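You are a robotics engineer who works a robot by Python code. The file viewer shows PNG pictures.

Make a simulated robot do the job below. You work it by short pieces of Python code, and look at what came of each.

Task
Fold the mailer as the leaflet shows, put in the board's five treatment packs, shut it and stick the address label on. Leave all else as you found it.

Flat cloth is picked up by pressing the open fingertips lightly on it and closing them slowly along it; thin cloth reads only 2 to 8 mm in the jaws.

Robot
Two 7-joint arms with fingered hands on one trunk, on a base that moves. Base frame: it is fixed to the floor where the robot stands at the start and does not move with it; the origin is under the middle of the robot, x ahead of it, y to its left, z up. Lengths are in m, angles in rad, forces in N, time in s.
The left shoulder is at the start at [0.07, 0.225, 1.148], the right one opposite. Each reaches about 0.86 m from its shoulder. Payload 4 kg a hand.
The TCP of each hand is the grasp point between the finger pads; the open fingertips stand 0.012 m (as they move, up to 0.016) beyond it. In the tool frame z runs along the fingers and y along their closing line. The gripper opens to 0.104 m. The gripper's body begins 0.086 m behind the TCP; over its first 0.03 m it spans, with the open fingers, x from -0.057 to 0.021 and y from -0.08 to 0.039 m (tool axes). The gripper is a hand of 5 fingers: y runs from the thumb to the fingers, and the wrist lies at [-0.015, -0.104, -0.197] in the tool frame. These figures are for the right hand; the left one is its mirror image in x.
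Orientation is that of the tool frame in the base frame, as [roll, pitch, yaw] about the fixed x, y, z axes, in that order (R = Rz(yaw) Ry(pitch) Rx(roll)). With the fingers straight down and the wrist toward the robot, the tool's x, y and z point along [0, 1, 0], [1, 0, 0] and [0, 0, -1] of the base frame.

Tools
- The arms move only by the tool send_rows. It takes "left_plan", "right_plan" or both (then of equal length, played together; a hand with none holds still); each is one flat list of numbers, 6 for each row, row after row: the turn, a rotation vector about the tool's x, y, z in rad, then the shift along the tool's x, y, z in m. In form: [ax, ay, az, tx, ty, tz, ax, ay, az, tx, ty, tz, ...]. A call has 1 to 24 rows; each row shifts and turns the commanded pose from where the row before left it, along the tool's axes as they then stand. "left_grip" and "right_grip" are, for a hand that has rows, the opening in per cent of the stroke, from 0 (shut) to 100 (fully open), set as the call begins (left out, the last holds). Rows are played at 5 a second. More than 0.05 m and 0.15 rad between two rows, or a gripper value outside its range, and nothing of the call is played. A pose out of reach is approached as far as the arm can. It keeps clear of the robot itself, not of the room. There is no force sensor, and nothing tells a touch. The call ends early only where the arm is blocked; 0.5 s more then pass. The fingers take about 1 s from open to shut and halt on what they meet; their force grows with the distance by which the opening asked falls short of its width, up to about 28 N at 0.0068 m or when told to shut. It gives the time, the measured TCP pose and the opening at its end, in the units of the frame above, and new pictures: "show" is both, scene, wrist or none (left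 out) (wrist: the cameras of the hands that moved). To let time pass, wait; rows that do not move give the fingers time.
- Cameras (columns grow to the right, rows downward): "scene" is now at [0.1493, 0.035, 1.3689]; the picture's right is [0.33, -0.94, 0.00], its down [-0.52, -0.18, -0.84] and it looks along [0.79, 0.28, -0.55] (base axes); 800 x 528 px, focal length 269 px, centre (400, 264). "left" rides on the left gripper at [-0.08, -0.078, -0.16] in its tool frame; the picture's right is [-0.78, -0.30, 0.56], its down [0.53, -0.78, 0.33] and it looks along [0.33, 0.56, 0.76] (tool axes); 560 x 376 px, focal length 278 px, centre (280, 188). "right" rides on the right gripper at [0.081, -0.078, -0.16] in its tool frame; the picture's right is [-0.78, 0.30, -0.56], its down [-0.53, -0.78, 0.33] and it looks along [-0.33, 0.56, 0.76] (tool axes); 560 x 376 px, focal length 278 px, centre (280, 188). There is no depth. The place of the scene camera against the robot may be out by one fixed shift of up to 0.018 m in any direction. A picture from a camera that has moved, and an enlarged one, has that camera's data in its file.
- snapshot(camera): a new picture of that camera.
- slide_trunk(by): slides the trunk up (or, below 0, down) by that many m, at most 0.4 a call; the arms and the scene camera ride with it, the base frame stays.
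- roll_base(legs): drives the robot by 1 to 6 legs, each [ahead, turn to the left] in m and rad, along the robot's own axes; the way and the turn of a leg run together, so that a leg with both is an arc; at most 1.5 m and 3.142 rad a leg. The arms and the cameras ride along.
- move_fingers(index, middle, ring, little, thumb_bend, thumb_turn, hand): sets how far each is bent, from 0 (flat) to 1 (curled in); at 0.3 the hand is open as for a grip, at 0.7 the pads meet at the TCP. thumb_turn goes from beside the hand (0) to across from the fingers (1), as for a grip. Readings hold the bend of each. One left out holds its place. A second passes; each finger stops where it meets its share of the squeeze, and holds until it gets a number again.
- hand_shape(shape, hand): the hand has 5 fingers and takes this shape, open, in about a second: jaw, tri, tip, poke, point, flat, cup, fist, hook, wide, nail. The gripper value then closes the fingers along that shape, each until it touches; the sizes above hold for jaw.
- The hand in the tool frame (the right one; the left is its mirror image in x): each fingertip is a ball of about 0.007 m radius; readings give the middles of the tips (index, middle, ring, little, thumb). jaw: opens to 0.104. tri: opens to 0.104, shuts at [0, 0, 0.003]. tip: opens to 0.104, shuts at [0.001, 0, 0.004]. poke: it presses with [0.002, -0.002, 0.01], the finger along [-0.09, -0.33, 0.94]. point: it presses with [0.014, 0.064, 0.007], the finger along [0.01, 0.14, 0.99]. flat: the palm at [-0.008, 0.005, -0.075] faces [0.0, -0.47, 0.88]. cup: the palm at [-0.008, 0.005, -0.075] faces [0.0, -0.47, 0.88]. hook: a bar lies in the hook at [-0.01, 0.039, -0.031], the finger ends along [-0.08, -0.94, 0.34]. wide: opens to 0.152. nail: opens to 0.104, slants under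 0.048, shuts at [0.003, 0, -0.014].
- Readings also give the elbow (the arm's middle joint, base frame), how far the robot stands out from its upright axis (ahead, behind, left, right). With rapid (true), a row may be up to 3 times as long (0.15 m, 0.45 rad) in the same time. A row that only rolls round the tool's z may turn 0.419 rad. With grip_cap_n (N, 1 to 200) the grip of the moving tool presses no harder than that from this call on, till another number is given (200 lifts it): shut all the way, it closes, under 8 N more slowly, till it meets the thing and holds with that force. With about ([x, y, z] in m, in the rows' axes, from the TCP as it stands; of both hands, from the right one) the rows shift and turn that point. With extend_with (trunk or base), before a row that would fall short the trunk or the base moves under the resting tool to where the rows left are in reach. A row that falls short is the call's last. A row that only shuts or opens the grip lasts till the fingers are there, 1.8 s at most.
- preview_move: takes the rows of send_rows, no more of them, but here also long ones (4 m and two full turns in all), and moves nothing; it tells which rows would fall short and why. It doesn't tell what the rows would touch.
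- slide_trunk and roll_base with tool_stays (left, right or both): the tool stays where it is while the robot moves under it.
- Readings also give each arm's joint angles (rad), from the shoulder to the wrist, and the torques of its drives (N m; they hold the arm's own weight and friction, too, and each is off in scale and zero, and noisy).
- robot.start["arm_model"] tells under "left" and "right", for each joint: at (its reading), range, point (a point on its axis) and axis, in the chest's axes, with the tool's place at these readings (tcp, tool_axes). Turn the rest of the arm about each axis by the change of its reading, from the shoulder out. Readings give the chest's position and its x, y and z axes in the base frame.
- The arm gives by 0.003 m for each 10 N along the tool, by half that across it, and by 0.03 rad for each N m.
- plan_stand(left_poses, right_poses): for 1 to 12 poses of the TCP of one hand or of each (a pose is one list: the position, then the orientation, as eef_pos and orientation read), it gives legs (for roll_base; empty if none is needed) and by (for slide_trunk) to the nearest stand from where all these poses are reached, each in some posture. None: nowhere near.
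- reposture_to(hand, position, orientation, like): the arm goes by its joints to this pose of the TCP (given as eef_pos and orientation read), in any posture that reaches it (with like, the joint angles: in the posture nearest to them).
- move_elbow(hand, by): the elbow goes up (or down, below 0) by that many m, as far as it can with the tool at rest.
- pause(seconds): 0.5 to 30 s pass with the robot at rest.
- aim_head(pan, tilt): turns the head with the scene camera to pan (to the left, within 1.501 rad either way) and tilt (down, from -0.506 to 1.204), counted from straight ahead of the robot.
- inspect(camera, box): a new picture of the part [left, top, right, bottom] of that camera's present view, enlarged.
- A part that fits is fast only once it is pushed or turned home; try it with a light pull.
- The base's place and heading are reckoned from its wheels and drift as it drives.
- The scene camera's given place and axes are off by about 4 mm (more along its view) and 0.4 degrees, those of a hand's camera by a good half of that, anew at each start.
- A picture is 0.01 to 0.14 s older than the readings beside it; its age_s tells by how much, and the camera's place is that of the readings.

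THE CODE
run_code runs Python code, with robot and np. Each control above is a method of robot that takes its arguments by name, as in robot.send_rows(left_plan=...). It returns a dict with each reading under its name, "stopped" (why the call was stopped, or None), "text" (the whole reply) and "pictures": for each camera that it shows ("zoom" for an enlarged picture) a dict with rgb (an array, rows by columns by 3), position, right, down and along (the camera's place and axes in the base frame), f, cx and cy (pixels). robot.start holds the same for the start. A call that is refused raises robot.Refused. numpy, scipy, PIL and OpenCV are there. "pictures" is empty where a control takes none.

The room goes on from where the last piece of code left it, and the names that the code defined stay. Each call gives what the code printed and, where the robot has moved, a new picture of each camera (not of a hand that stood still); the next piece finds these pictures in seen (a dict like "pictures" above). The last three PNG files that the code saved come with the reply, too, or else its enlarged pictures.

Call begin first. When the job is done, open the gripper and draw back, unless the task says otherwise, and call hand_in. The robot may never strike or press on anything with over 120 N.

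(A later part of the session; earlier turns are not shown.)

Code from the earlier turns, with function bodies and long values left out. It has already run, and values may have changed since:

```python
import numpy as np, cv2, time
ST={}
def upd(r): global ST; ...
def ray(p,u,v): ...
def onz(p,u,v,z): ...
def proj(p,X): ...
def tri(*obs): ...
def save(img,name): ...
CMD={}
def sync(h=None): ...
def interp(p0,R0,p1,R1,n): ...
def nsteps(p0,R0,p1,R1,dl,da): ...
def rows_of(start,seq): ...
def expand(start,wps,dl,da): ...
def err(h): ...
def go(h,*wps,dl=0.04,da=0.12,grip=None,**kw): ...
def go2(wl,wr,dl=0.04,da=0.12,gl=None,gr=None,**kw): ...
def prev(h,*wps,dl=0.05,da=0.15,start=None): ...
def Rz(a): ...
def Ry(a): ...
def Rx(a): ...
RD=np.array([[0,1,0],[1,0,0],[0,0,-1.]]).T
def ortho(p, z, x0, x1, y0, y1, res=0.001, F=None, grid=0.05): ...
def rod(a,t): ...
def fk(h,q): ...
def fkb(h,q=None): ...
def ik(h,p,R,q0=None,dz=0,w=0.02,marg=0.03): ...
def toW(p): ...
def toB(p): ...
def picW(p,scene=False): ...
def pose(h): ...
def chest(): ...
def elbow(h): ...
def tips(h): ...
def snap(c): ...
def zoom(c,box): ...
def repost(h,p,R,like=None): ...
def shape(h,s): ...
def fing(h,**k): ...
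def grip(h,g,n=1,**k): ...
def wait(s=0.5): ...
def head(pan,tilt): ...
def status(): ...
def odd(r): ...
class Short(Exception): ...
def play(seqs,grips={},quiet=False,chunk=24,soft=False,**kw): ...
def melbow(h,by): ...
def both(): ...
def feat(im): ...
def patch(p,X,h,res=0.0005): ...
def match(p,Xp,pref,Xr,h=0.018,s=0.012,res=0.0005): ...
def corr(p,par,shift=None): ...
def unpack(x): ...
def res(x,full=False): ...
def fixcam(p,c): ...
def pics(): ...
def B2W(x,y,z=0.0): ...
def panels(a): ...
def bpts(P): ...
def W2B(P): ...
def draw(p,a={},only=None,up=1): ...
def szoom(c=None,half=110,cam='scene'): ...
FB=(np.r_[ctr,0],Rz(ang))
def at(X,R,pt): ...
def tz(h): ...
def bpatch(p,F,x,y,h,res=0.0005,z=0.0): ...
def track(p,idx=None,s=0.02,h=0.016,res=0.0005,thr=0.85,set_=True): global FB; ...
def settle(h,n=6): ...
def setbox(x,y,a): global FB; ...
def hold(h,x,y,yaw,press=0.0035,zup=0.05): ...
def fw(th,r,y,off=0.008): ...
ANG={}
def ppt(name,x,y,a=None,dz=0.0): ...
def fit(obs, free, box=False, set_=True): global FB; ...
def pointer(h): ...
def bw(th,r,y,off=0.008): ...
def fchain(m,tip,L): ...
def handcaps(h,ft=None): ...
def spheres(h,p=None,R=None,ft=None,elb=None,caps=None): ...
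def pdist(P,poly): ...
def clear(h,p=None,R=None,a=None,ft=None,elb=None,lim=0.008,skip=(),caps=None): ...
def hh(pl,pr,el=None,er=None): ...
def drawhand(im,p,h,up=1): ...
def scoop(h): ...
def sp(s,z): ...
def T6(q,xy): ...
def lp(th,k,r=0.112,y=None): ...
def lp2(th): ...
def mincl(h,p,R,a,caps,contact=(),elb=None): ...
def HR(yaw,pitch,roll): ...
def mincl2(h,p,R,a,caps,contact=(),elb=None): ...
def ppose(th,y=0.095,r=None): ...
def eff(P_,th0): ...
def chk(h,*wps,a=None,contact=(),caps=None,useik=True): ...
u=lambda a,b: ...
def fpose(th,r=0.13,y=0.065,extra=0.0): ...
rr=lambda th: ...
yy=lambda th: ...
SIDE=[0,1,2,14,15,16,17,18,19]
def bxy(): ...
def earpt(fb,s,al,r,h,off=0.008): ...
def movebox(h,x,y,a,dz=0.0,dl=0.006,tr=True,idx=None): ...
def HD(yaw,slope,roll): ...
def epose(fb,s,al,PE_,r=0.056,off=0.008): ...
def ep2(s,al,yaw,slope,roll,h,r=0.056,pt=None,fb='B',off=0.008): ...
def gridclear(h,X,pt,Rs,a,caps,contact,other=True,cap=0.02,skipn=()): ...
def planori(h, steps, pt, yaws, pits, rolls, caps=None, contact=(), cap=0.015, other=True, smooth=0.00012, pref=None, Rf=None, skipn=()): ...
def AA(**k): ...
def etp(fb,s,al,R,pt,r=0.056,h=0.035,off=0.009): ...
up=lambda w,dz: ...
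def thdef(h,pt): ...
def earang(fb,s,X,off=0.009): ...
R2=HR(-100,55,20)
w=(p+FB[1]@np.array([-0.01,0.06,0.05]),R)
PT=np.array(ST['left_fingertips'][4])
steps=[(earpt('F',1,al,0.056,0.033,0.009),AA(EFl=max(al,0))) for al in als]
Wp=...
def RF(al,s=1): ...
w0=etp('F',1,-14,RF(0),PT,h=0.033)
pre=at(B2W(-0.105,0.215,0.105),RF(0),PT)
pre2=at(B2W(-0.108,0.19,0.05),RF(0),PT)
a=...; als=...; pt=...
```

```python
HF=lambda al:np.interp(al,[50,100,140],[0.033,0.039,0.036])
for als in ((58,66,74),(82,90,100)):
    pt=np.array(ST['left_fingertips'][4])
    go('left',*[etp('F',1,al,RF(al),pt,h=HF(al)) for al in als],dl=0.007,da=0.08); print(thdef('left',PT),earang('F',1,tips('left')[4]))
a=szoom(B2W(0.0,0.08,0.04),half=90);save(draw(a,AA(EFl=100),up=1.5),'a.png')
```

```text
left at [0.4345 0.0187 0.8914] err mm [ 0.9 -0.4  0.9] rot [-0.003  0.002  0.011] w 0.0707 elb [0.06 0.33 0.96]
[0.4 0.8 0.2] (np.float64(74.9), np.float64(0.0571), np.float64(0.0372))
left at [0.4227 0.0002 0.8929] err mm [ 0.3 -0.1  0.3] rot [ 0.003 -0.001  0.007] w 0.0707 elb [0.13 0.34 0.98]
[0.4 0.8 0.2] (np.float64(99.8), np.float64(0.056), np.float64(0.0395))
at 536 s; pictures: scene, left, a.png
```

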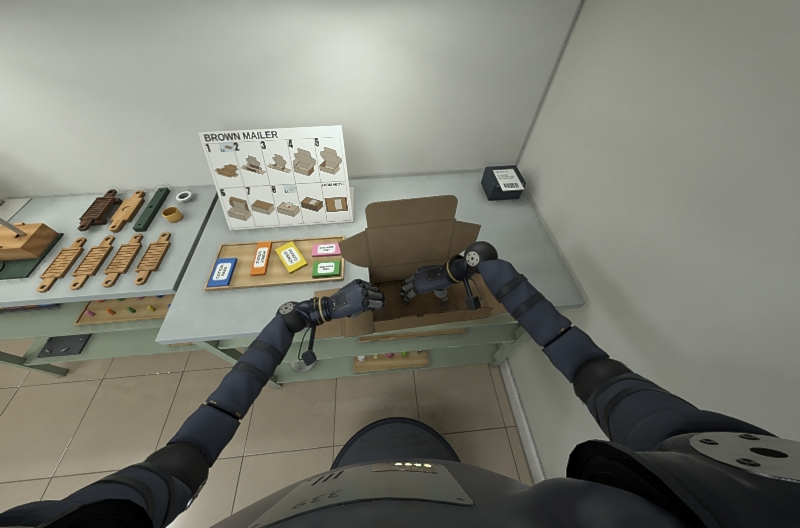

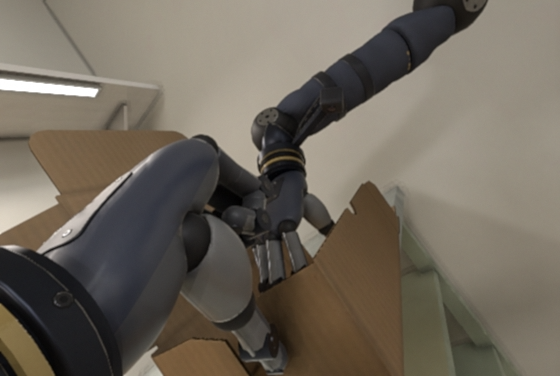

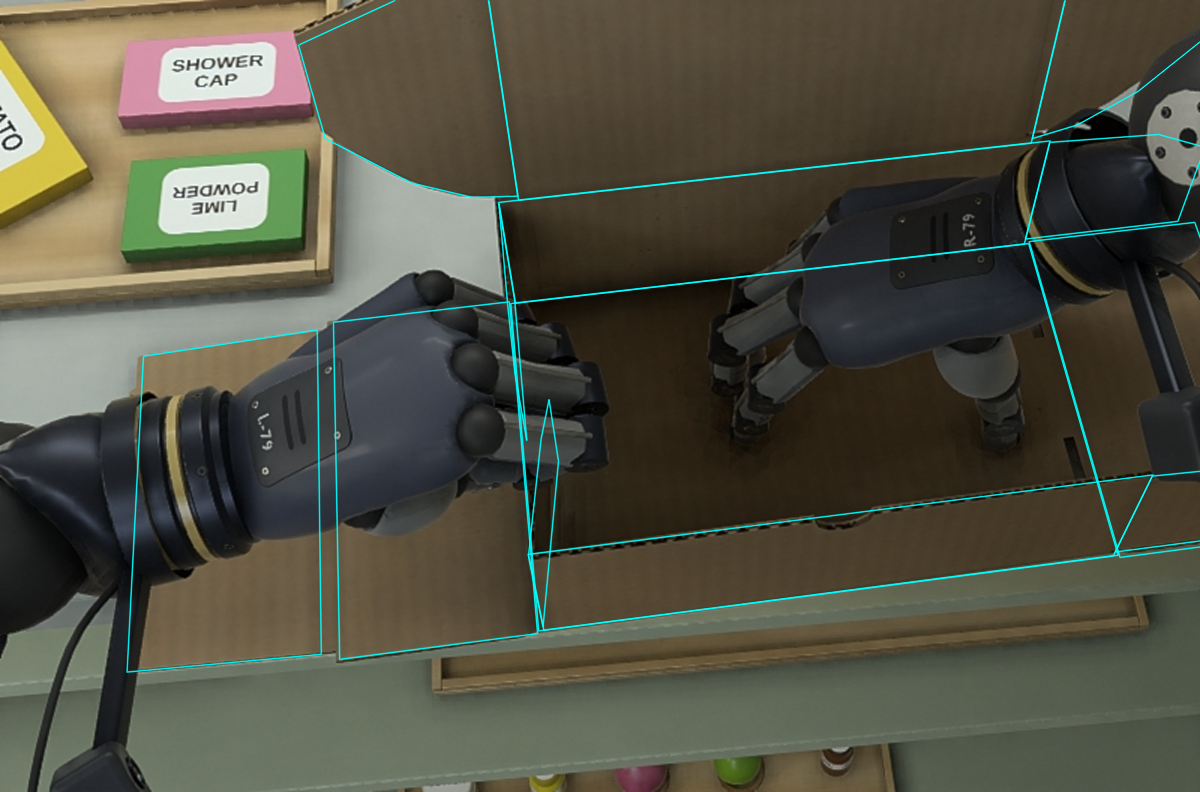

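```python
for als in ((108,116,124),(132,139)):
    pt=np.array(ST['left_fingertips'][4])
    go('left',*[etp('F',1,al,RF(al),pt,h=HF(al)) for al in als],dl=0.007,da=0.08); print(thdef('left',PT),earang('F',1,tips('left')[4]))
a=szoom(B2W(0.0,0.08,0.04),half=90);save(draw(a,AA(EFl=139),up=1.5),'b.png')
go('left',*[etp('F',1,al,RF(al),pt,h=0.036) for al in (120,105,90,75)],dl=0.012,quiet=True)
p,R=CMD['left']
ANG['EFl']=90
w=(p+FB[1]@np.array([0.0,0.07,0.05]),R);chk('left',w);go('left',w,dl=0.03)
a=szoom(B2W(0.0,0.08,0.04),half=90);save(draw(a,ANG,up=1.5),'a.png')
```

```text
left at [ 0.4085 -0.0162  0.8908] err mm [ 0.9 -1.4  0.4] rot [0.001 0.001 0.009] w 0.0706 elb [0.17 0.33 0.99]
[0.4 0.8 0.2] (np.float64(124.6), np.float64(0.0569), np.float64(0.0376))
left at [ 0.3988 -0.0261  0.8893] err mm [-0.1  0.4  0.2] rot [-0.001 -0.006  0.006] w 0.0706 elb [0.17 0.32 0.98]
[0.4 0.8 0.2] (np.float64(138.6), np.float64(0.0556), np.float64(0.0365))
chk left min clear 23.9 mm th2/EFl step 0 / 8 ik 0.000 elb y 0.35 z 0.97 q [-0.08  0.48 -0.32  1.76  2.17 -0.77 -1.77]
left at [0.4302 0.0874 0.9413] err mm [ 0.6 -0.9  1.3] rot [ 0.005 -0.006  0.006] w 0.0705 elb [0.05 0.4  0.99]
at 542 s; pictures: scene, left, b.png, a.png
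```

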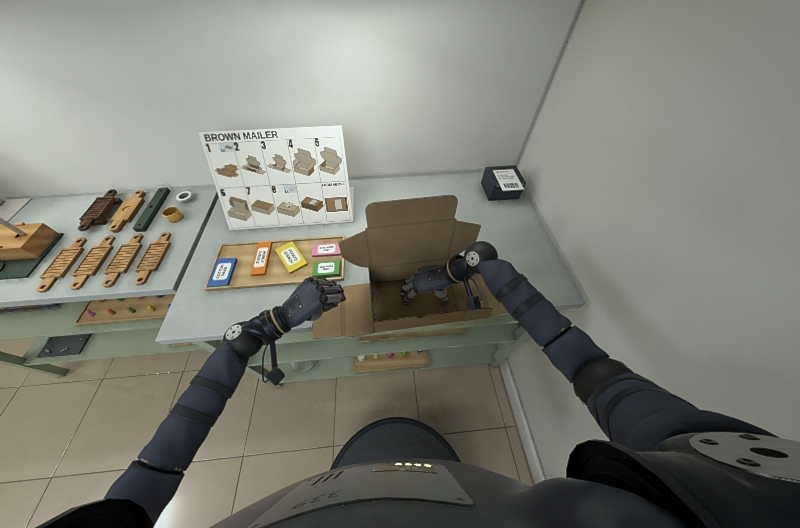

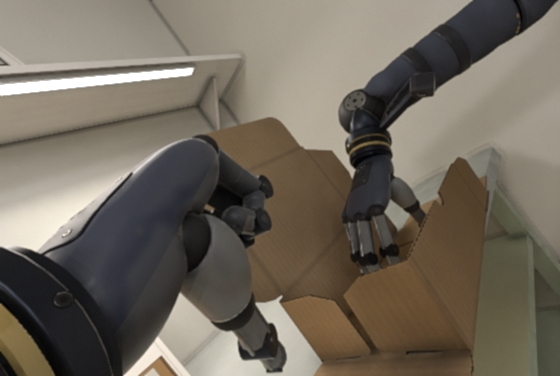

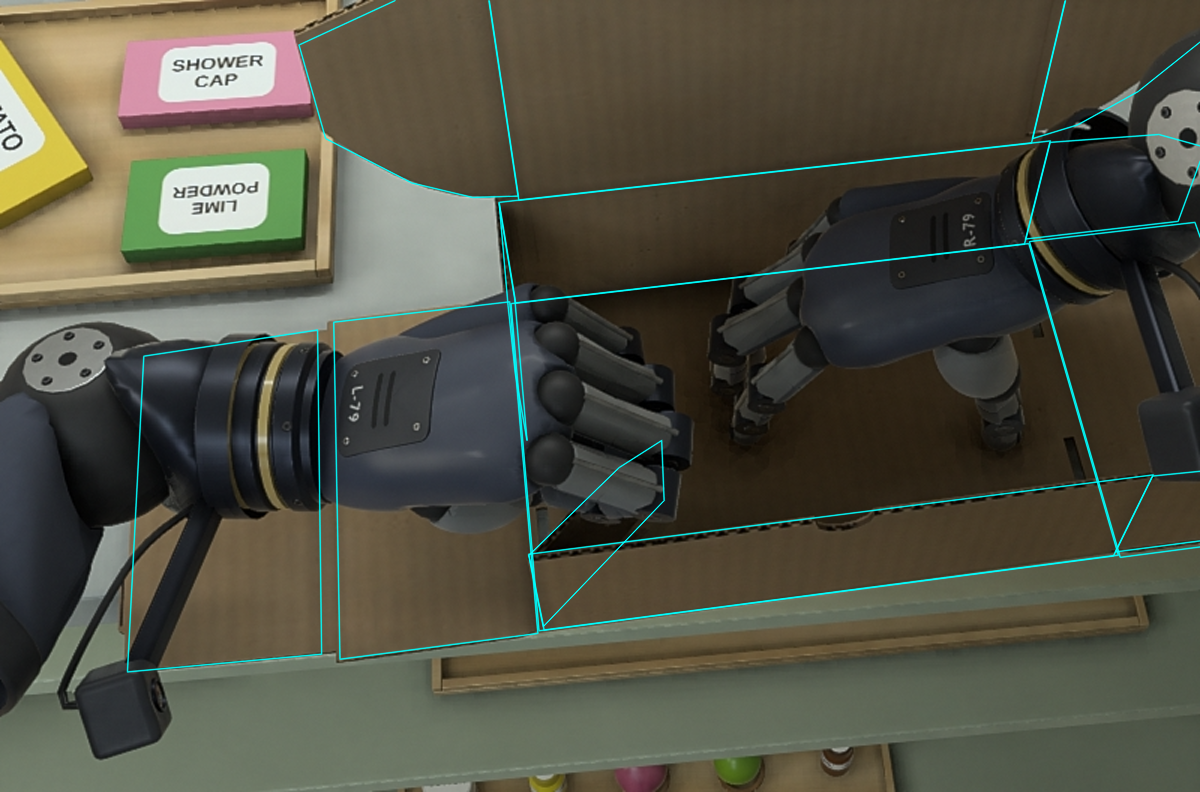

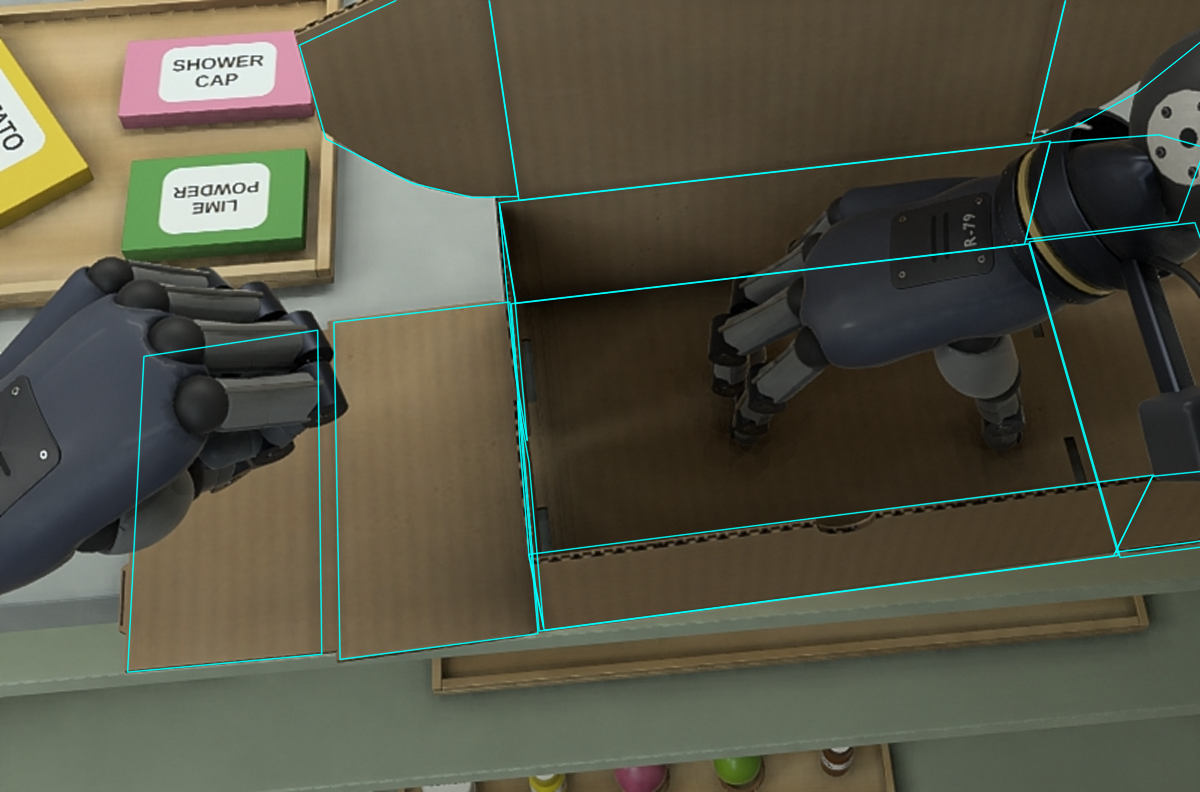

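```python
ANG['F']=87.5;ANG['EFl']=89
p,R=CMD['right']
w1=(p+[0,0,0.012],R);w2=(p+[-0.005,0,0.11],R);w3=(B2W(-0.04,-0.16,0.16),HR(70,25,0))
chk('right',w1,w2,w3,contact=(('','base'),))
go('right',w1,dl=0.006,quiet=True);go('right',w2,w3,dl=0.03)
p,R=CMD['left'];go('left',(p+[-0.02,0.03,0.04],HR(-75,30,0)),quiet=True)
shape('left','jaw');grip('left',88,n=2,quiet=True)
fing('right',index=1,middle=1,ring=1,little=1,thumb_bend=0.12);settle('right');settle('left')
print(ST['right_bend'],ST['right_fingertips'],ST['left_fingertips'])
a=szoom(B2W(0.0,0.0,0.04),half=150);print(track(a,idx=SIDE,thr=0.8,set_=False));save(draw(a,ANG,up=1.5),'a.png')
```

```text
chk right min clear 2.3 mm idx3/base step 0 / 22 ik 0.000 elb y -0.42 z 1.02 q [ 0.06  0.72  0.05  1.75  1.73 -1.35 -1.17]
right at [ 0.4376 -0.2295  0.9634] err mm [-0.2  0.7 -0.8] rot [-0.004 -0.009  0.002] w 0.0931 elb [ 0.09 -0.42  1.04]
[0.98, 1.0, 1.0, 0.93, 0.13, 0.99] [[0.0042, -0.0091, -0.0534], [-0.0101, -0.0072, -0.0564], [-0.0245, -0.0097, -0.0627], [-0.0325, -0.0175, -0.0539], [-0.002, -0.0732, -0.0034]] [[-0.0063, 0.0519, 0.0043], [0.0108, 0.0531, 0.0041], [0.0263, 0.0543, 0.0006], [0.043, 0.0514, -0.0165], [0.0001, -0.0539, 0.0027]]
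box [ 0.4726 -0.0685  2.5743] n 6 inl 4 med 0.8
[ 0.4726 -0.0685  2.5743]
at 554 s; pictures: scene, right, left, a.png
```

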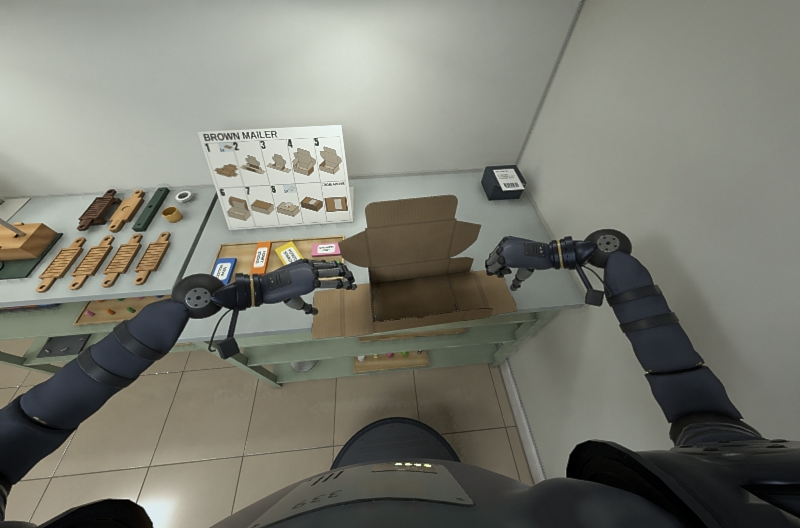

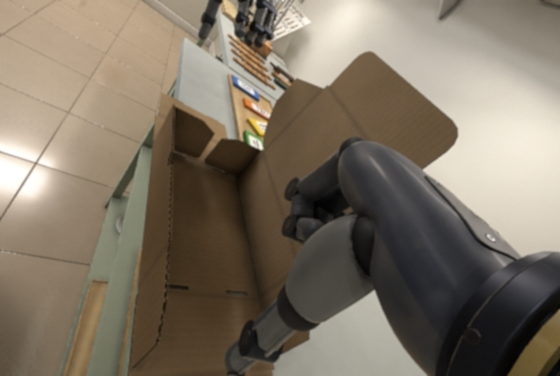

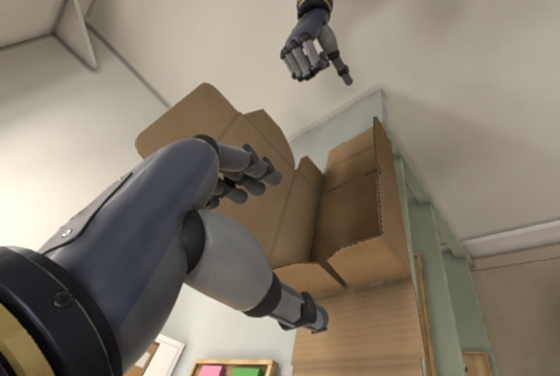

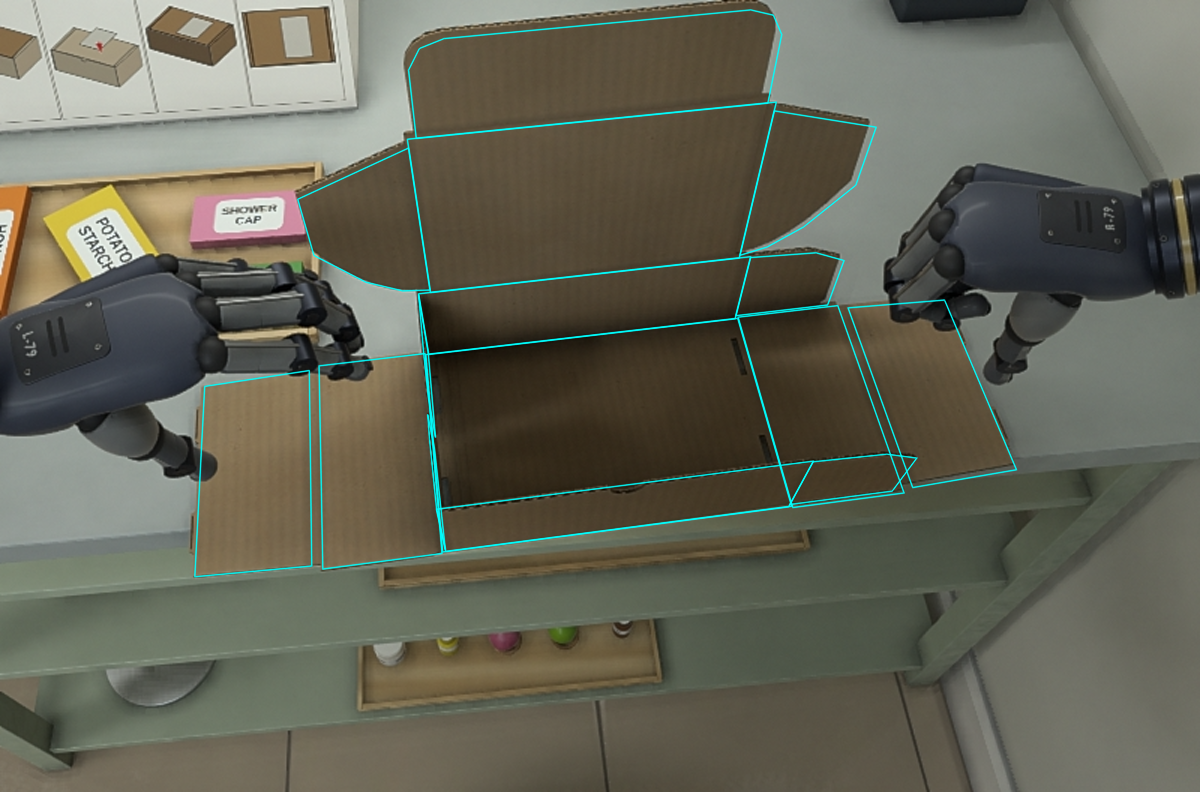

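```python
setbox(0.4724,-0.0686,2.45);ANG['B']=88
Rh=FB[1]@Rz(-78)@RD
w1=(B2W(-0.012,0.09,0.125),Rh);w2=(B2W(-0.008,0.028,0.11),Rh);w3=(B2W(-0.008,0.028,0.025),Rh)
if chk('left',w1,w2,w3)>0.006:
    go('left',w1,w2,quiet=True);hold('left',-0.008,0.028,-78,press=0.0095,zup=0.03)
PR=np.array(ST['right_fingertips'][4])
als=(-14,0,25,50,75,100,120,140)
steps=[(earpt('B',-1,al,0.056,0.03,0.009),AA(EBr=max(al,0))) for al in als]
Wp=planori('right',steps,PR,range(60,161,10),range(20,81,10),range(-75,31,15),contact=('EBr',),pref=lambda i,q:0.00003*abs(q[0]-np.clip(180-als[i]-20,50,130)))
```

```text
chk left min clear 13.7 mm idx3/base step 23 / 24 ik 0.000 elb y 0.31 z 1.04 q [ 0.68  0.25 -1.11  1.45  0.94 -0.98 -0.41]
left at [ 0.4656 -0.0431  0.8119] err mm [ 2.4 -2.1  5.9] rot [-0.013 -0.007  0.004] w 0.0902 elb [0.27 0.31 1.04]
tips [-2.9 -1.9  1.  18.1 -2.8]
[90. 40. 30.] 15.0  [ 1.03  0.26 -0.41  0.13  1.59 -1.87 -1.83] [ 0.34 -0.28  1.13]
[90. 40. 30.] 3.7 idx1/Wr no ik
[110.  70. -30.] 8.4 rng1/Wr no ik
[110.  70. -30.] 15.0  no ik
[100.  60. -30.] 15.0  no ik
[ 90.  60. -30.] 15.0  no ik
[ 90.  60. -30.] 15.0  no ik
[ 90.  60. -30.] 15.0  no ik
at 558 s; pictures: scene, right, left
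```

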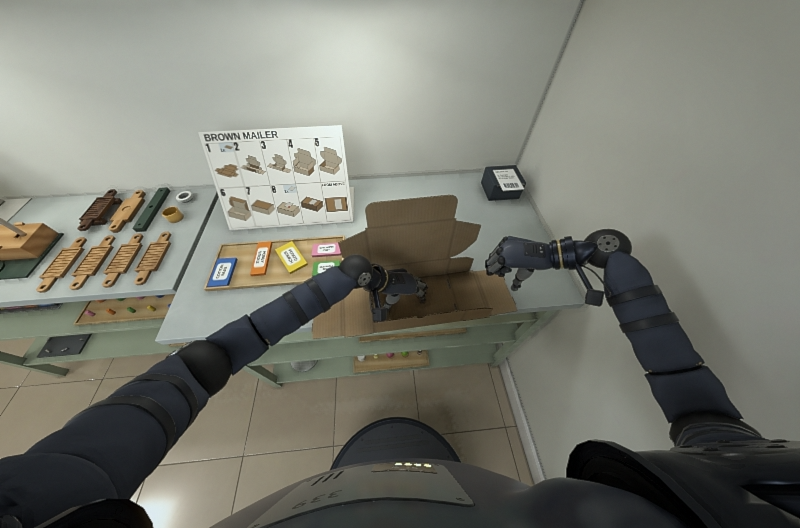

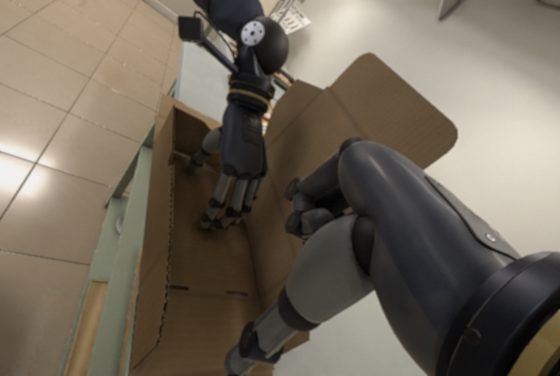

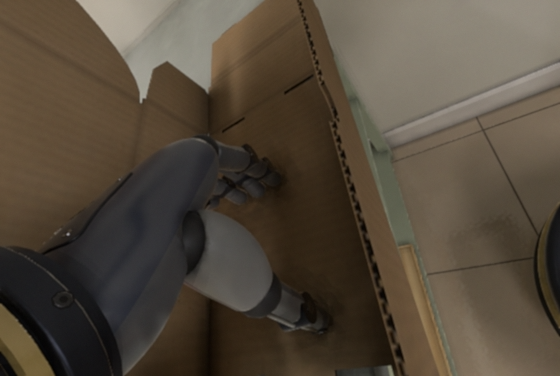

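```python
def reachpen(h,X,R,pt,q0=None):
    p,R=at(X,R,pt);w=R@np.array([0.015 if h=='left' else -0.015,-0.104,-0.197])+p
    sh=fkb(h)[2][1];return np.linalg.norm(w-sh),w
print([np.linalg.norm(fkb('right')[2][i+1]-fkb('right')[2][i]).round(3) for i in range(6)],fkb('right')[2][1])
def mkpref(h,steps,pt,extra=None,maxr=0.60):
    sh=fkb(h)[2][1];wt=np.array([0.015 if h=='left' else -0.015,-0.104,-0.197])-pt
    def f(i,q):
        w=HR(*q)@wt+steps[i][0];d=np.linalg.norm(w-sh)
        return max(0,d-maxr)*2+max(0,-0.48-w[1])*2+(extra(i,q) if extra else 0)
    return f
Wp=planori('right',steps,PR,range(-20,121,14),range(10,81,14),range(-45,61,15),contact=('EBr',),pref=mkpref('right',steps,PR))
```

```text
[np.float64(0.07), np.float64(0.099), np.float64(0.232), np.float64(0.101), np.float64(0.211), np.float64(0.055)] [ 0.0557 -0.1996  1.2848]
[36. 10. 15.] 15.0  [ 0.65  0.36 -0.31  0.9   1.25 -1.06 -0.84] [ 0.26 -0.31  1.05]
[22. 10. 30.] 4.8 th1/EBr [ 0.63  0.37 -0.2   0.82  1.36 -1.07 -0.72] [ 0.25 -0.31  1.05]
[22. 10. 30.] 9.8 th1/EBr [ 0.52  0.4  -0.19  0.99  1.35 -1.07 -0.65] [ 0.23 -0.33  1.03]
[22. 24. 45.] 15.0  [ 0.47  0.35  0.01  0.86  1.65 -1.25 -0.96] [ 0.21 -0.31  1.02]
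[36. 66. 15.] 15.0  [ 0.16  0.12  0.37  1.17  1.93 -1.35 -1.74] [ 0.13 -0.25  0.97]
[50. 66.  0.] 15.0  [ 0.11  0.07  0.35  1.26  1.89 -1.33 -1.82] [ 0.11 -0.23  0.96]
[64. 66.  0.] 15.0  [ 0.23  0.14  0.25  1.08  1.89 -1.51 -1.81] [ 0.15 -0.25  0.97]
[ 78.  66. -15.] 15.0  [ 0.24  0.11  0.24  1.08  1.88 -1.52 -1.92] [ 0.15 -0.24  0.97]
at 558 s; pictures: none, as the robot has not moved
```

```python
als=(-14,0,15,30,45,60,80,100,120,140)
HB=lambda al:np.interp(al,[0,60,100,140],[0.033,0.035,0.037,0.035])
steps=[(earpt('B',-1,al,0.057,HB(al),0.009),AA(EBr=max(al,0))) for al in als]
Wp=planori('right',steps,PR,range(0,91,10),range(-10,71,10),range(-20,61,10),contact=('EBr',),pref=mkpref('right',steps,PR,maxr=0.59),smooth=0.00006)
q=None
for al,w_ in zip(als,Wp):
    q,e1,e2,pts=ik('right',*w_,q)
    print(al,clear('right',*w_,a=AA(EBr=max(al,0)),lim=0.015,elb=pts[3]),hh(pose('left'),w_,elbow('left'),pts[3]))
```

```text
[  0. -10.  10.] 12.5 wrist/Wr [ 0.68  0.29 -0.31  0.92  0.56 -1.08  0.05] [ 0.27 -0.29  1.05]
[  0. -10.  20.] 6.6 cam/Wr [ 0.63  0.32 -0.21  0.93  0.73 -1.09 -0.02] [ 0.26 -0.3   1.04]
[ 0.  0. 40.] 8.4 th1/EBr [ 0.5   0.31  0.05  0.96  1.09 -1.05 -0.28] [ 0.22 -0.3   1.02]
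[ 0.  0. 40.] 11.7 th1/EBr [ 0.44  0.31  0.05  1.05  1.09 -1.06 -0.24] [ 0.21 -0.3   1.01]
[ 0. 10. 50.] 14.8 th1/EBr [ 0.36  0.26  0.2   1.06  1.33 -1.08 -0.49] [ 0.19 -0.29  0.99]
[ 0. 30. 50.] 15.0  [ 0.23  0.16  0.35  1.19  1.53 -1.09 -0.88] [ 0.15 -0.26  0.97]
[10. 60. 30.] 15.0  [ 0.09 -0.04  0.51  1.37  1.74 -1.17 -1.55] [ 0.1  -0.19  0.96]
[20. 60. 20.] 15.0  [ 0.06 -0.08  0.47  1.44  1.69 -1.15 -1.59] [ 0.09 -0.18  0.96]
[40. 60.  0.] 15.0  [ 0.04 -0.1   0.41  1.48  1.64 -1.16 -1.72] [ 0.09 -0.18  0.96]
[ 60.  60. -10.] 15.0  [ 0.12 -0.04  0.35  1.36  1.66 -1.3  -1.8 ] [ 0.12 -0.19  0.96]
-14 {'cam/L': 13, 'cam/T': 15, 'th2/EBr': 13, 'wris/Wr': 13, 'cam/Wr': 13, 'fore/Wr': 8} (138, 'rng2', 'th2')
0 {'th1/EBr': 3, 'th2/EBr': 0, 'cam/Wr': 7} (135, 'mid1', 'th2')
15 {'th1/EBr': 3, 'th2/EBr': 0} (130, 'mid1', 'th2')
30 {'th1/EBr': 6, 'th2/EBr': 0} (122, 'mid1', 'th2')
45 {'th1/EBr': 9, 'th2/EBr': 0} (112, 'mid1', 'th2')
60 {'th1/EBr': 10, 'th2/EBr': 0} (100, 'mid1', 'th2')
80 {'th1/EBr': 10, 'th2/EBr': 1} (82, 'mid1', 'th2')
100 {'th1/EBr': 14, 'th2/EBr': 1} (62, 'mid1', 'th2')
120 {'th2/EBr': 2} (43, 'mid1', 'th2')
140 {'th2/EBr': 2} (28, 'mid1', 'th2')
at 558 s; pictures: none, as the robot has not moved
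```

```python
KB=np.array([[-14,22,5,32],[15,20,6,36],[30,15,8,42],[45,15,18,45],[60,20,32,40],[80,35,52,22],[100,50,58,8],[120,65,60,-3],[140,75,60,-10]])
RB=lambda al:HR(*[np.interp(al,KB[:,0],KB[:,k]) for k in (1,2,3)])
q=None
for al in (-14,0,15,30,45,60,70,80,100,120,140):
    w_=etp('B',-1,al,RB(al),PR,r=0.057,h=HB(al));q,e1,e2,pts=ik('right',*w_,q)
    print(al,round(e1,3),np.round(q,2),clear('right',*w_,a=AA(EBr=max(al,0)),lim=0.015,elb=pts[3]),hh(pose('left'),w_,elbow('left'),pts[3]))
w0=etp('B',-1,-14,RB(-14),PR,r=0.057,h=0.033)
pre=at(B2W(0.03,-0.24,0.11),RB(-14),PR);pre2=at(B2W(0.10,-0.225,0.05),RB(-14),PR);pre3=at(B2W(0.103,-0.185,0.036),RB(-14),PR)
chk('right',pre,pre2,pre3,w0)
```

```text
-14 0.0 [ 0.78  0.34 -0.28  0.59  1.37 -1.09 -0.73] {'th2/EBr': 13, 'cam/Wr': 2} (138, 'rng2', 'th2')
0 0.0 [ 0.71  0.37 -0.26  0.68  1.4  -1.11 -0.69] {'th1/EBr': 1, 'th2/EBr': 0, 'cam/Wr': 11} (135, 'mid1', 'th2')
15 0.0 [ 0.64  0.39 -0.23  0.78  1.42 -1.12 -0.65] {'th1/EBr': 4, 'th2/EBr': 0} (130, 'mid1', 'th2')
30 0.0 [ 0.54  0.41 -0.16  0.86  1.5  -1.1  -0.61] {'th1/EBr': 7, 'th2/EBr': 0} (122, 'mid1', 'th2')
45 0.0 [ 0.43  0.39 -0.05  0.96  1.62 -1.11 -0.77] {'th1/EBr': 9, 'th2/EBr': 0} (112, 'mid1', 'th2')
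60 0.0 [ 0.31  0.35  0.05  1.1   1.72 -1.13 -1.02] {'th1/EBr': 10, 'th2/EBr': 0, 'idx1/Wr': 4, 'idx2/Wr': -3, 'idx3/Wr': 3, 'mid2/Wr': 12, 'mid3/Wr': 15, 'palm/Wr': -8} (100, 'mid1', 'th2')
70 0.0 [ 0.23  0.31  0.1   1.2   1.77 -1.14 -1.23] {'idx1/L': 14, 'th1/EBr': 10, 'th2/EBr': 1, 'idx1/Wr': 0, 'idx2/Wr': 1, 'mid1/Wr': -5, 'mid2/Wr': -8, 'mid3/Wr': 7, 'rng1/Wr': 1, 'rng2/Wr': 1, 'rng3/Wr': 13, 'lit1/Wr': 12, 'lit2/Wr': 13, 'palm/Wr': -11} (91, 'mid1', 'th2')
80 0.0 [ 0.17  0.25  0.17  1.25  1.85 -1.2  -1.46] {'th1/EBr': 12, 'th2/EBr': 1, 'mid1/Wr': 8, 'mid2/Wr': 9, 'rng1/Wr': 1, 'rng2/Wr': 2, 'lit1/Wr': -4, 'lit2/Wr': -3, 'lit3/Wr': 14, 'palm/Wr': -1} (82, 'mid1', 'th2')
100 0.0 [ 0.14  0.21  0.17  1.28  1.88 -1.27 -1.64] {'th2/EBr': 1, 'lit1/Wr': 13, 'lit2/Wr': 14} (62, 'mid1', 'th2')
120 0.0 [ 0.18  0.2   0.14  1.23  1.9  -1.35 -1.76] {'th2/EBr': 2} (43, 'mid1', 'th2')
140 0.0 [ 0.23  0.18  0.1   1.17  1.88 -1.4  -1.83] {'lit1/L': 12, 'lit2/L': 13, 'th2/EBr': 2} (28, 'mid1', 'th2')
chk right min clear 1.9 mm cam/Wr step 26 / 27 ik 0.000 elb y -0.42 z 1.05 q [ 0.78  0.35 -0.31  0.59  1.4  -1.08 -0.73]
at 558 s; pictures: none, as the robot has not moved
```

```python
src=open('h12.py').read().replace("add(nm,pdist(Q,bpts(poly)),b)","add(nm,pdist(Q,bpts(poly))-INFL.get(nm,0),b)").replace("import itertools","import itertools\nINFL={}")
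exec(src);open('h12.py','w').write(src)
INFL.update(Wr=0.008,Wl=0.008,L=0.006,T=0.008)
als=(-14,0,15,30,45,55,65,75,85,100,120,140)
steps=[(earpt('B',-1,al,0.058,HB(al),0.009),AA(EBr=max(al,0))) for al in als]
Wp=planori('right',steps,PR,range(-20,81,10),range(-10,71,10),range(-20,71,10),contact=('EBr',),pref=mkpref('right',steps,PR,maxr=0.595),smooth=0.00005)
def pathclear(h,ws,angs,lim=0.012,sub=2):
    q=None;o='left' if h=='right' else 'right'
    for i in range(len(ws)):
        seq=[ws[0]] if i==0 else interp(*ws[i-1],*ws[i],sub)
        for k,w_ in enumerate(seq):
            t=(k+1)/len(seq);a={n:angs[i][n]*t+angs[max(i-1,0)].get(n,0)*(1-t) for n in angs[i]}
            q,e1,e2,pts=ik(h,*w_,q)
            d=hh(pose(o),w_,elbow(o),pts[3]) if h=='right' else hh(w_,pose(o),pts[3],elbow(o))
            print(i,k,'IK!' if e1>0.002 else '',clear(h,*w_,a=a,lim=lim,elb=pts[3]),d if d[0]<40 else '')
pathclear('right',Wp,[s[1] for s in steps])
```

```text
[-20. -10.  20.] 15.0  [ 0.57  0.27 -0.11  1.03  0.46 -1.05  0.36] [ 0.24 -0.29  1.03]
[-20. -10.  20.] 5.4 th1/EBr [ 0.52  0.29 -0.09  1.1   0.46 -1.08  0.37] [ 0.23 -0.29  1.02]
[-10. -10.  40.] 9.2 th1/EBr [ 0.5   0.28  0.1   0.97  0.89 -1.08 -0.01] [ 0.23 -0.29  1.02]
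[-10. -10.  50.] 13.2 lit1/table [ 0.45  0.27  0.2   0.96  1.04 -1.1  -0.07] [ 0.21 -0.29  1.01]
[-10.   0.  60.] 15.0  [ 0.37  0.21  0.34  1.    1.25 -1.1  -0.31] [ 0.19 -0.28  0.99]
[-20.   0.  60.] 15.0  [ 0.24  0.14  0.39  1.2   1.17 -0.98 -0.16] [ 0.15 -0.25  0.97]
[-20.   0.  60.] 15.0  [ 0.21  0.12  0.39  1.25  1.16 -0.98 -0.15] [ 0.14 -0.25  0.97]
[-20.   0.  60.] 15.0  [ 0.19  0.1   0.38  1.29  1.15 -0.97 -0.13] [ 0.13 -0.24  0.97]
[-20.   0.  60.] 15.0  [ 0.17  0.09  0.37  1.32  1.13 -0.96 -0.11] [ 0.13 -0.24  0.96]
[-20.   0.  60.] 15.0  [ 0.15  0.06  0.36  1.35  1.1  -0.95 -0.09] [ 0.12 -0.23  0.96]
[-20.   0.  60.] 15.0 idx2/Wr [ 0.15  0.03  0.34  1.36  1.07 -0.92 -0.08] [ 0.12 -0.21  0.96]
[-20.   0.  70.] 7.4 idx2/B [ 0.2  -0.02  0.4   1.22  1.26 -0.94 -0.23] [ 0.14 -0.2   0.97]
0 0  {} 
1 0  {'th1/EBr': 7, 'th2/EBr': 7} 
1 1  {'th1/EBr': 0, 'th2/EBr': 0} 
2 0  {'th1/EBr': 1, 'th2/EBr': 0, 'cam/Wr': 8} 
2 1  {'th1/EBr': 3, 'th2/EBr': 0} 
3 0  {'th1/EBr': 5, 'th2/EBr': 0} 
3 1  {'th1/EBr': 8, 'th2/EBr': 0} 
4 0  {'th1/EBr': 9, 'th2/EBr': 0} 
4 1  {'th1/EBr': 11, 'th2/EBr': 0} 
5 0  {'th1/EBr': 10, 'th2/EBr': 0} 
5 1  {'th1/EBr': 11, 'th2/EBr': 0} 
6 0  {'th1/EBr': 12, 'th2/EBr': 0} 
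6 1  {'th2/EBr': 0} 
7 0  {'th2/EBr': 1} 
7 1  {'th2/EBr': 1} 
8 0  {'th2/EBr': 1} 
8 1  {'th2/EBr': 1} 
9 0  {'th2/EBr': 1} 
9 1  {'th2/EBr': 1} 
10 0  {'th2/EBr': 1} 
10 1  {'th2/EBr': 2} 
11 0  {'th2/EBr': 2} (34, 'mid1', 'th2')
11 1  {'idx2/B': 7, 'idx3/B': 8, 'mid2/B': 9, 'mid3/B': 10, 'idx2/EBr': 7, 'idx3/EBr': 8, 'mid2/EBr': 9, 'mid3/EBr': 10, 'th2/EBr': 2, 'lit2/Sr': 11, 'lit1/table': 9, 'lit2/table': 10} (27, 'mid1', 'th2')
at 558 s; pictures: none, as the robot has not moved
```

```python
K=[(-14,(-20,-10,20)),(0,(-20,-10,24)),(15,(-15,-10,40)),(30,(-12,-10,48)),(45,(-12,0,56)),(60,(-20,0,58)),(75,(-20,8,58)),(88,(-20,25,56)),(96,(-8,45,45)),(104,(15,58,28)),(112,(38,60,10)),(122,(58,60,-2)),(132,(68,60,-8)),(139,(72,60,-10))]
Wp=[etp('B',-1,al,HR(*o),PR,r=0.058,h=HB(al)) for al,o in K]
pathclear('right',Wp,[AA(EBr=max(al,0)) for al,o in K],lim=0.014)
R0=HR(*K[0][1])
pre=at(B2W(0.02,-0.25,0.11),HR(10,0,20),PR);pre2=at(B2W(0.10,-0.23,0.05),R0,PR);pre3=at(B2W(0.103,-0.185,0.036),R0,PR)
chk('right',pre,pre2,pre3,Wp[0])
```

```text
0 0  {'th1/EBr': 13, 'th2/EBr': 14} 
1 0  {'th1/EBr': 6, 'th2/EBr': 7} 
1 1  {'th1/EBr': -1, 'th2/EBr': 0, 'cam/Wr': 13} 
2 0  {'th1/EBr': 0, 'th2/EBr': 0, 'cam/Wr': 10} 
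2 1  {'th1/EBr': 2, 'th2/EBr': 0} 
3 0  {'th1/EBr': 4, 'th2/EBr': 0} 
3 1  {'th1/EBr': 7, 'th2/EBr': 0} 
4 0  {'th1/EBr': 8, 'th2/EBr': 0} 
4 1  {'th1/EBr': 10, 'th2/EBr': 0} 
5 0  {'th1/EBr': 10, 'th2/EBr': 0} 
5 1  {'th1/EBr': 12, 'th2/EBr': 0} 
6 0  {'th1/EBr': 12, 'th2/EBr': 0} 
6 1  {'th1/EBr': 14, 'th2/EBr': 1} 
7 0  {'th1/EBr': 13, 'th2/EBr': 0} 
7 1  {'th2/EBr': 1, 'idx1/Wr': 13} 
8 0  {'th1/EBr': 13, 'th2/EBr': 1, 'idx1/Wr': 2, 'idx2/Wr': 3, 'mid1/Wr': 9, 'mid2/Wr': 10} 
8 1  {'th1/EBr': 14, 'th2/EBr': 1, 'idx1/Wr': 12, 'idx2/Wr': 13, 'mid1/Wr': 3, 'mid2/Wr': 4, 'rng1/Wr': 11, 'rng2/Wr': 12} 
9 0  {'th2/EBr': 1, 'mid1/Wr': 10, 'mid2/Wr': 11, 'rng1/Wr': 9, 'rng2/Wr': 10, 'lit1/Wr': 14} 
9 1  {'th2/EBr': 1} 
10 0  {'th2/EBr': 2} 
10 1  {'th2/EBr': 1} 
11 0  {'th2/EBr': 2} 
11 1  {'th2/EBr': 2} 
12 0  {'th2/EBr': 2} (36, 'mid1', 'th2')
12 1  {'th2/EBr': 2} (32, 'mid1', 'th2')
13 0  {'th2/EBr': 2} (30, 'mid1', 'th2')
13 1  {'th2/EBr': 2} (28, 'mid1', 'th2')
chk right min clear 13.5 mm th1/EBr step 28 / 29 ik 0.000 elb y -0.43 z 1.04 q [ 0.59  0.38 -0.31  1.03  0.59 -0.99  0.47]
at 558 s; pictures: none, as the robot has not moved
```

```python
go('right',pre,pre2,dl=0.03,quiet=True);go('right',pre3,Wp[0],dl=0.012)
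a=szoom(B2W(0.05,-0.14,0.06),half=80);save(drawhand(draw(a,ANG,up=1.5),a,'right',1.5),'b.png')
go('right',*Wp[1:4],dl=0.006,da=0.08);print(thdef('right',PR),earang('B',-1,tips('right')[4]))
a=szoom(B2W(0.05,-0.14,0.06),half=80);save(draw(a,AA(EBr=30),up=1.5),'a.png')
```

```text
right at [ 0.6456 -0.2494  0.8191] err mm [-1.6  1.4 -0.8] rot [ 0.001 -0.009  0.003] w 0.072 elb [ 0.24 -0.32  1.04]
right at [ 0.6056 -0.2414  0.8228] err mm [-0.3  0.4 -0.3] rot [-0.005 -0.006 -0.001] w 0.0694 elb [ 0.2  -0.33  1.02]
[-3.4  6.6  3.3] (np.float64(25.1), np.float64(0.0568), np.float64(0.0275))
at 567 s; pictures: scene, right, b.png, a.png
```

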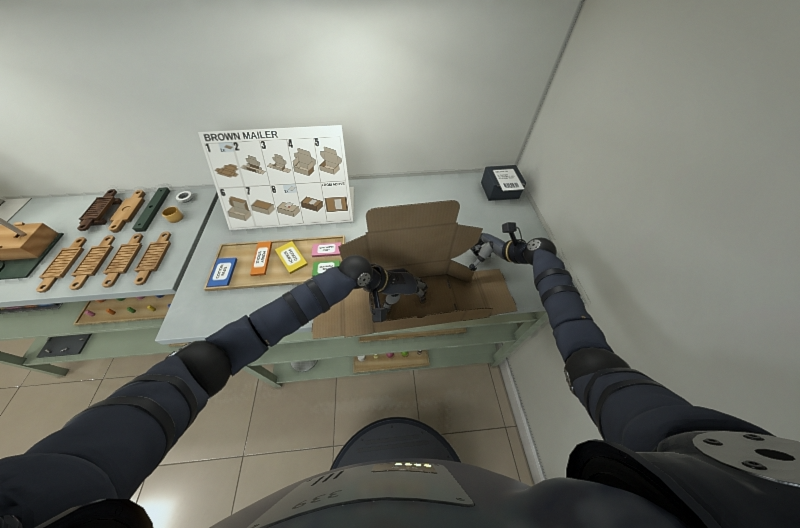

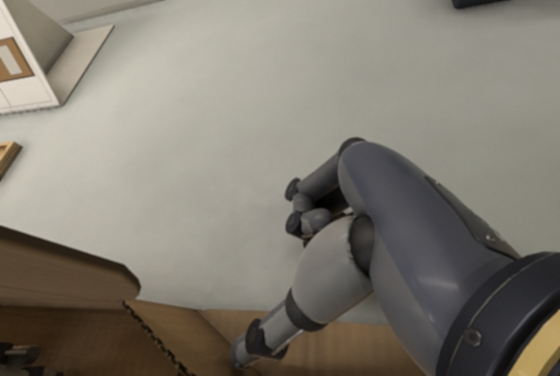

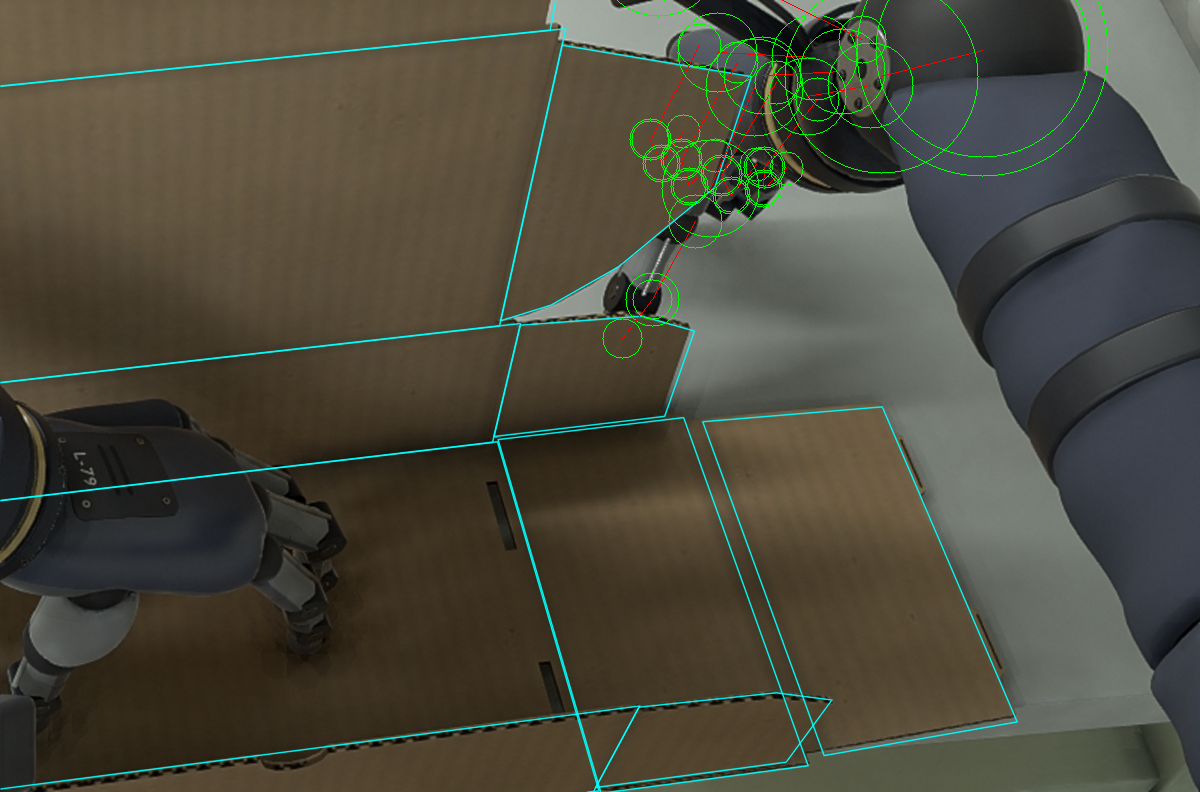

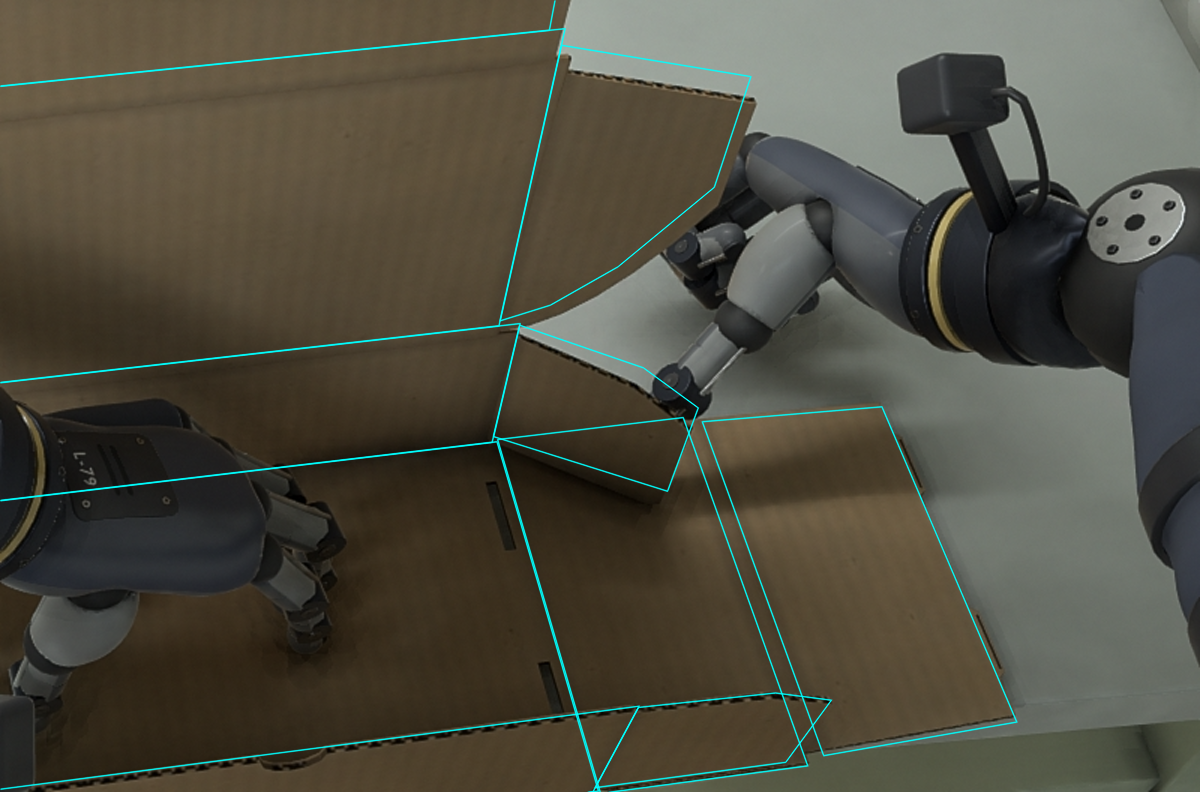

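```python
for al,o in K[4:7]:
    pt=np.array(ST['right_fingertips'][4])
    w=etp('B',-1,al,HR(*o),pt,r=0.055,h=0.033)
    print(clear('right',*w,a=AA(EBr=al,B=91),lim=0.012))
    go('right',w,dl=0.006,da=0.08,quiet=True);print(thdef('right',PR),earang('B',-1,tips('right')[4]))
a=szoom(B2W(0.05,-0.14,0.06),half=80);save(draw(a,AA(EBr=75),up=1.5),'a.png')
```

```text
{'th1/EBr': 9, 'th2/EBr': 1}
[-3.4  6.6  3.3] (np.float64(45.2), np.float64(0.0548), np.float64(0.0315))
{'th1/EBr': 11, 'th2/EBr': 1}
[-3.4  4.9  2.6] (np.float64(62.8), np.float64(0.0569), np.float64(0.0326))
{'th2/EBr': 1}
[-2.9  4.4  3.1] (np.float64(76.7), np.float64(0.0539), np.float64(0.0317))
at 571 s; pictures: scene, right, a.png
```

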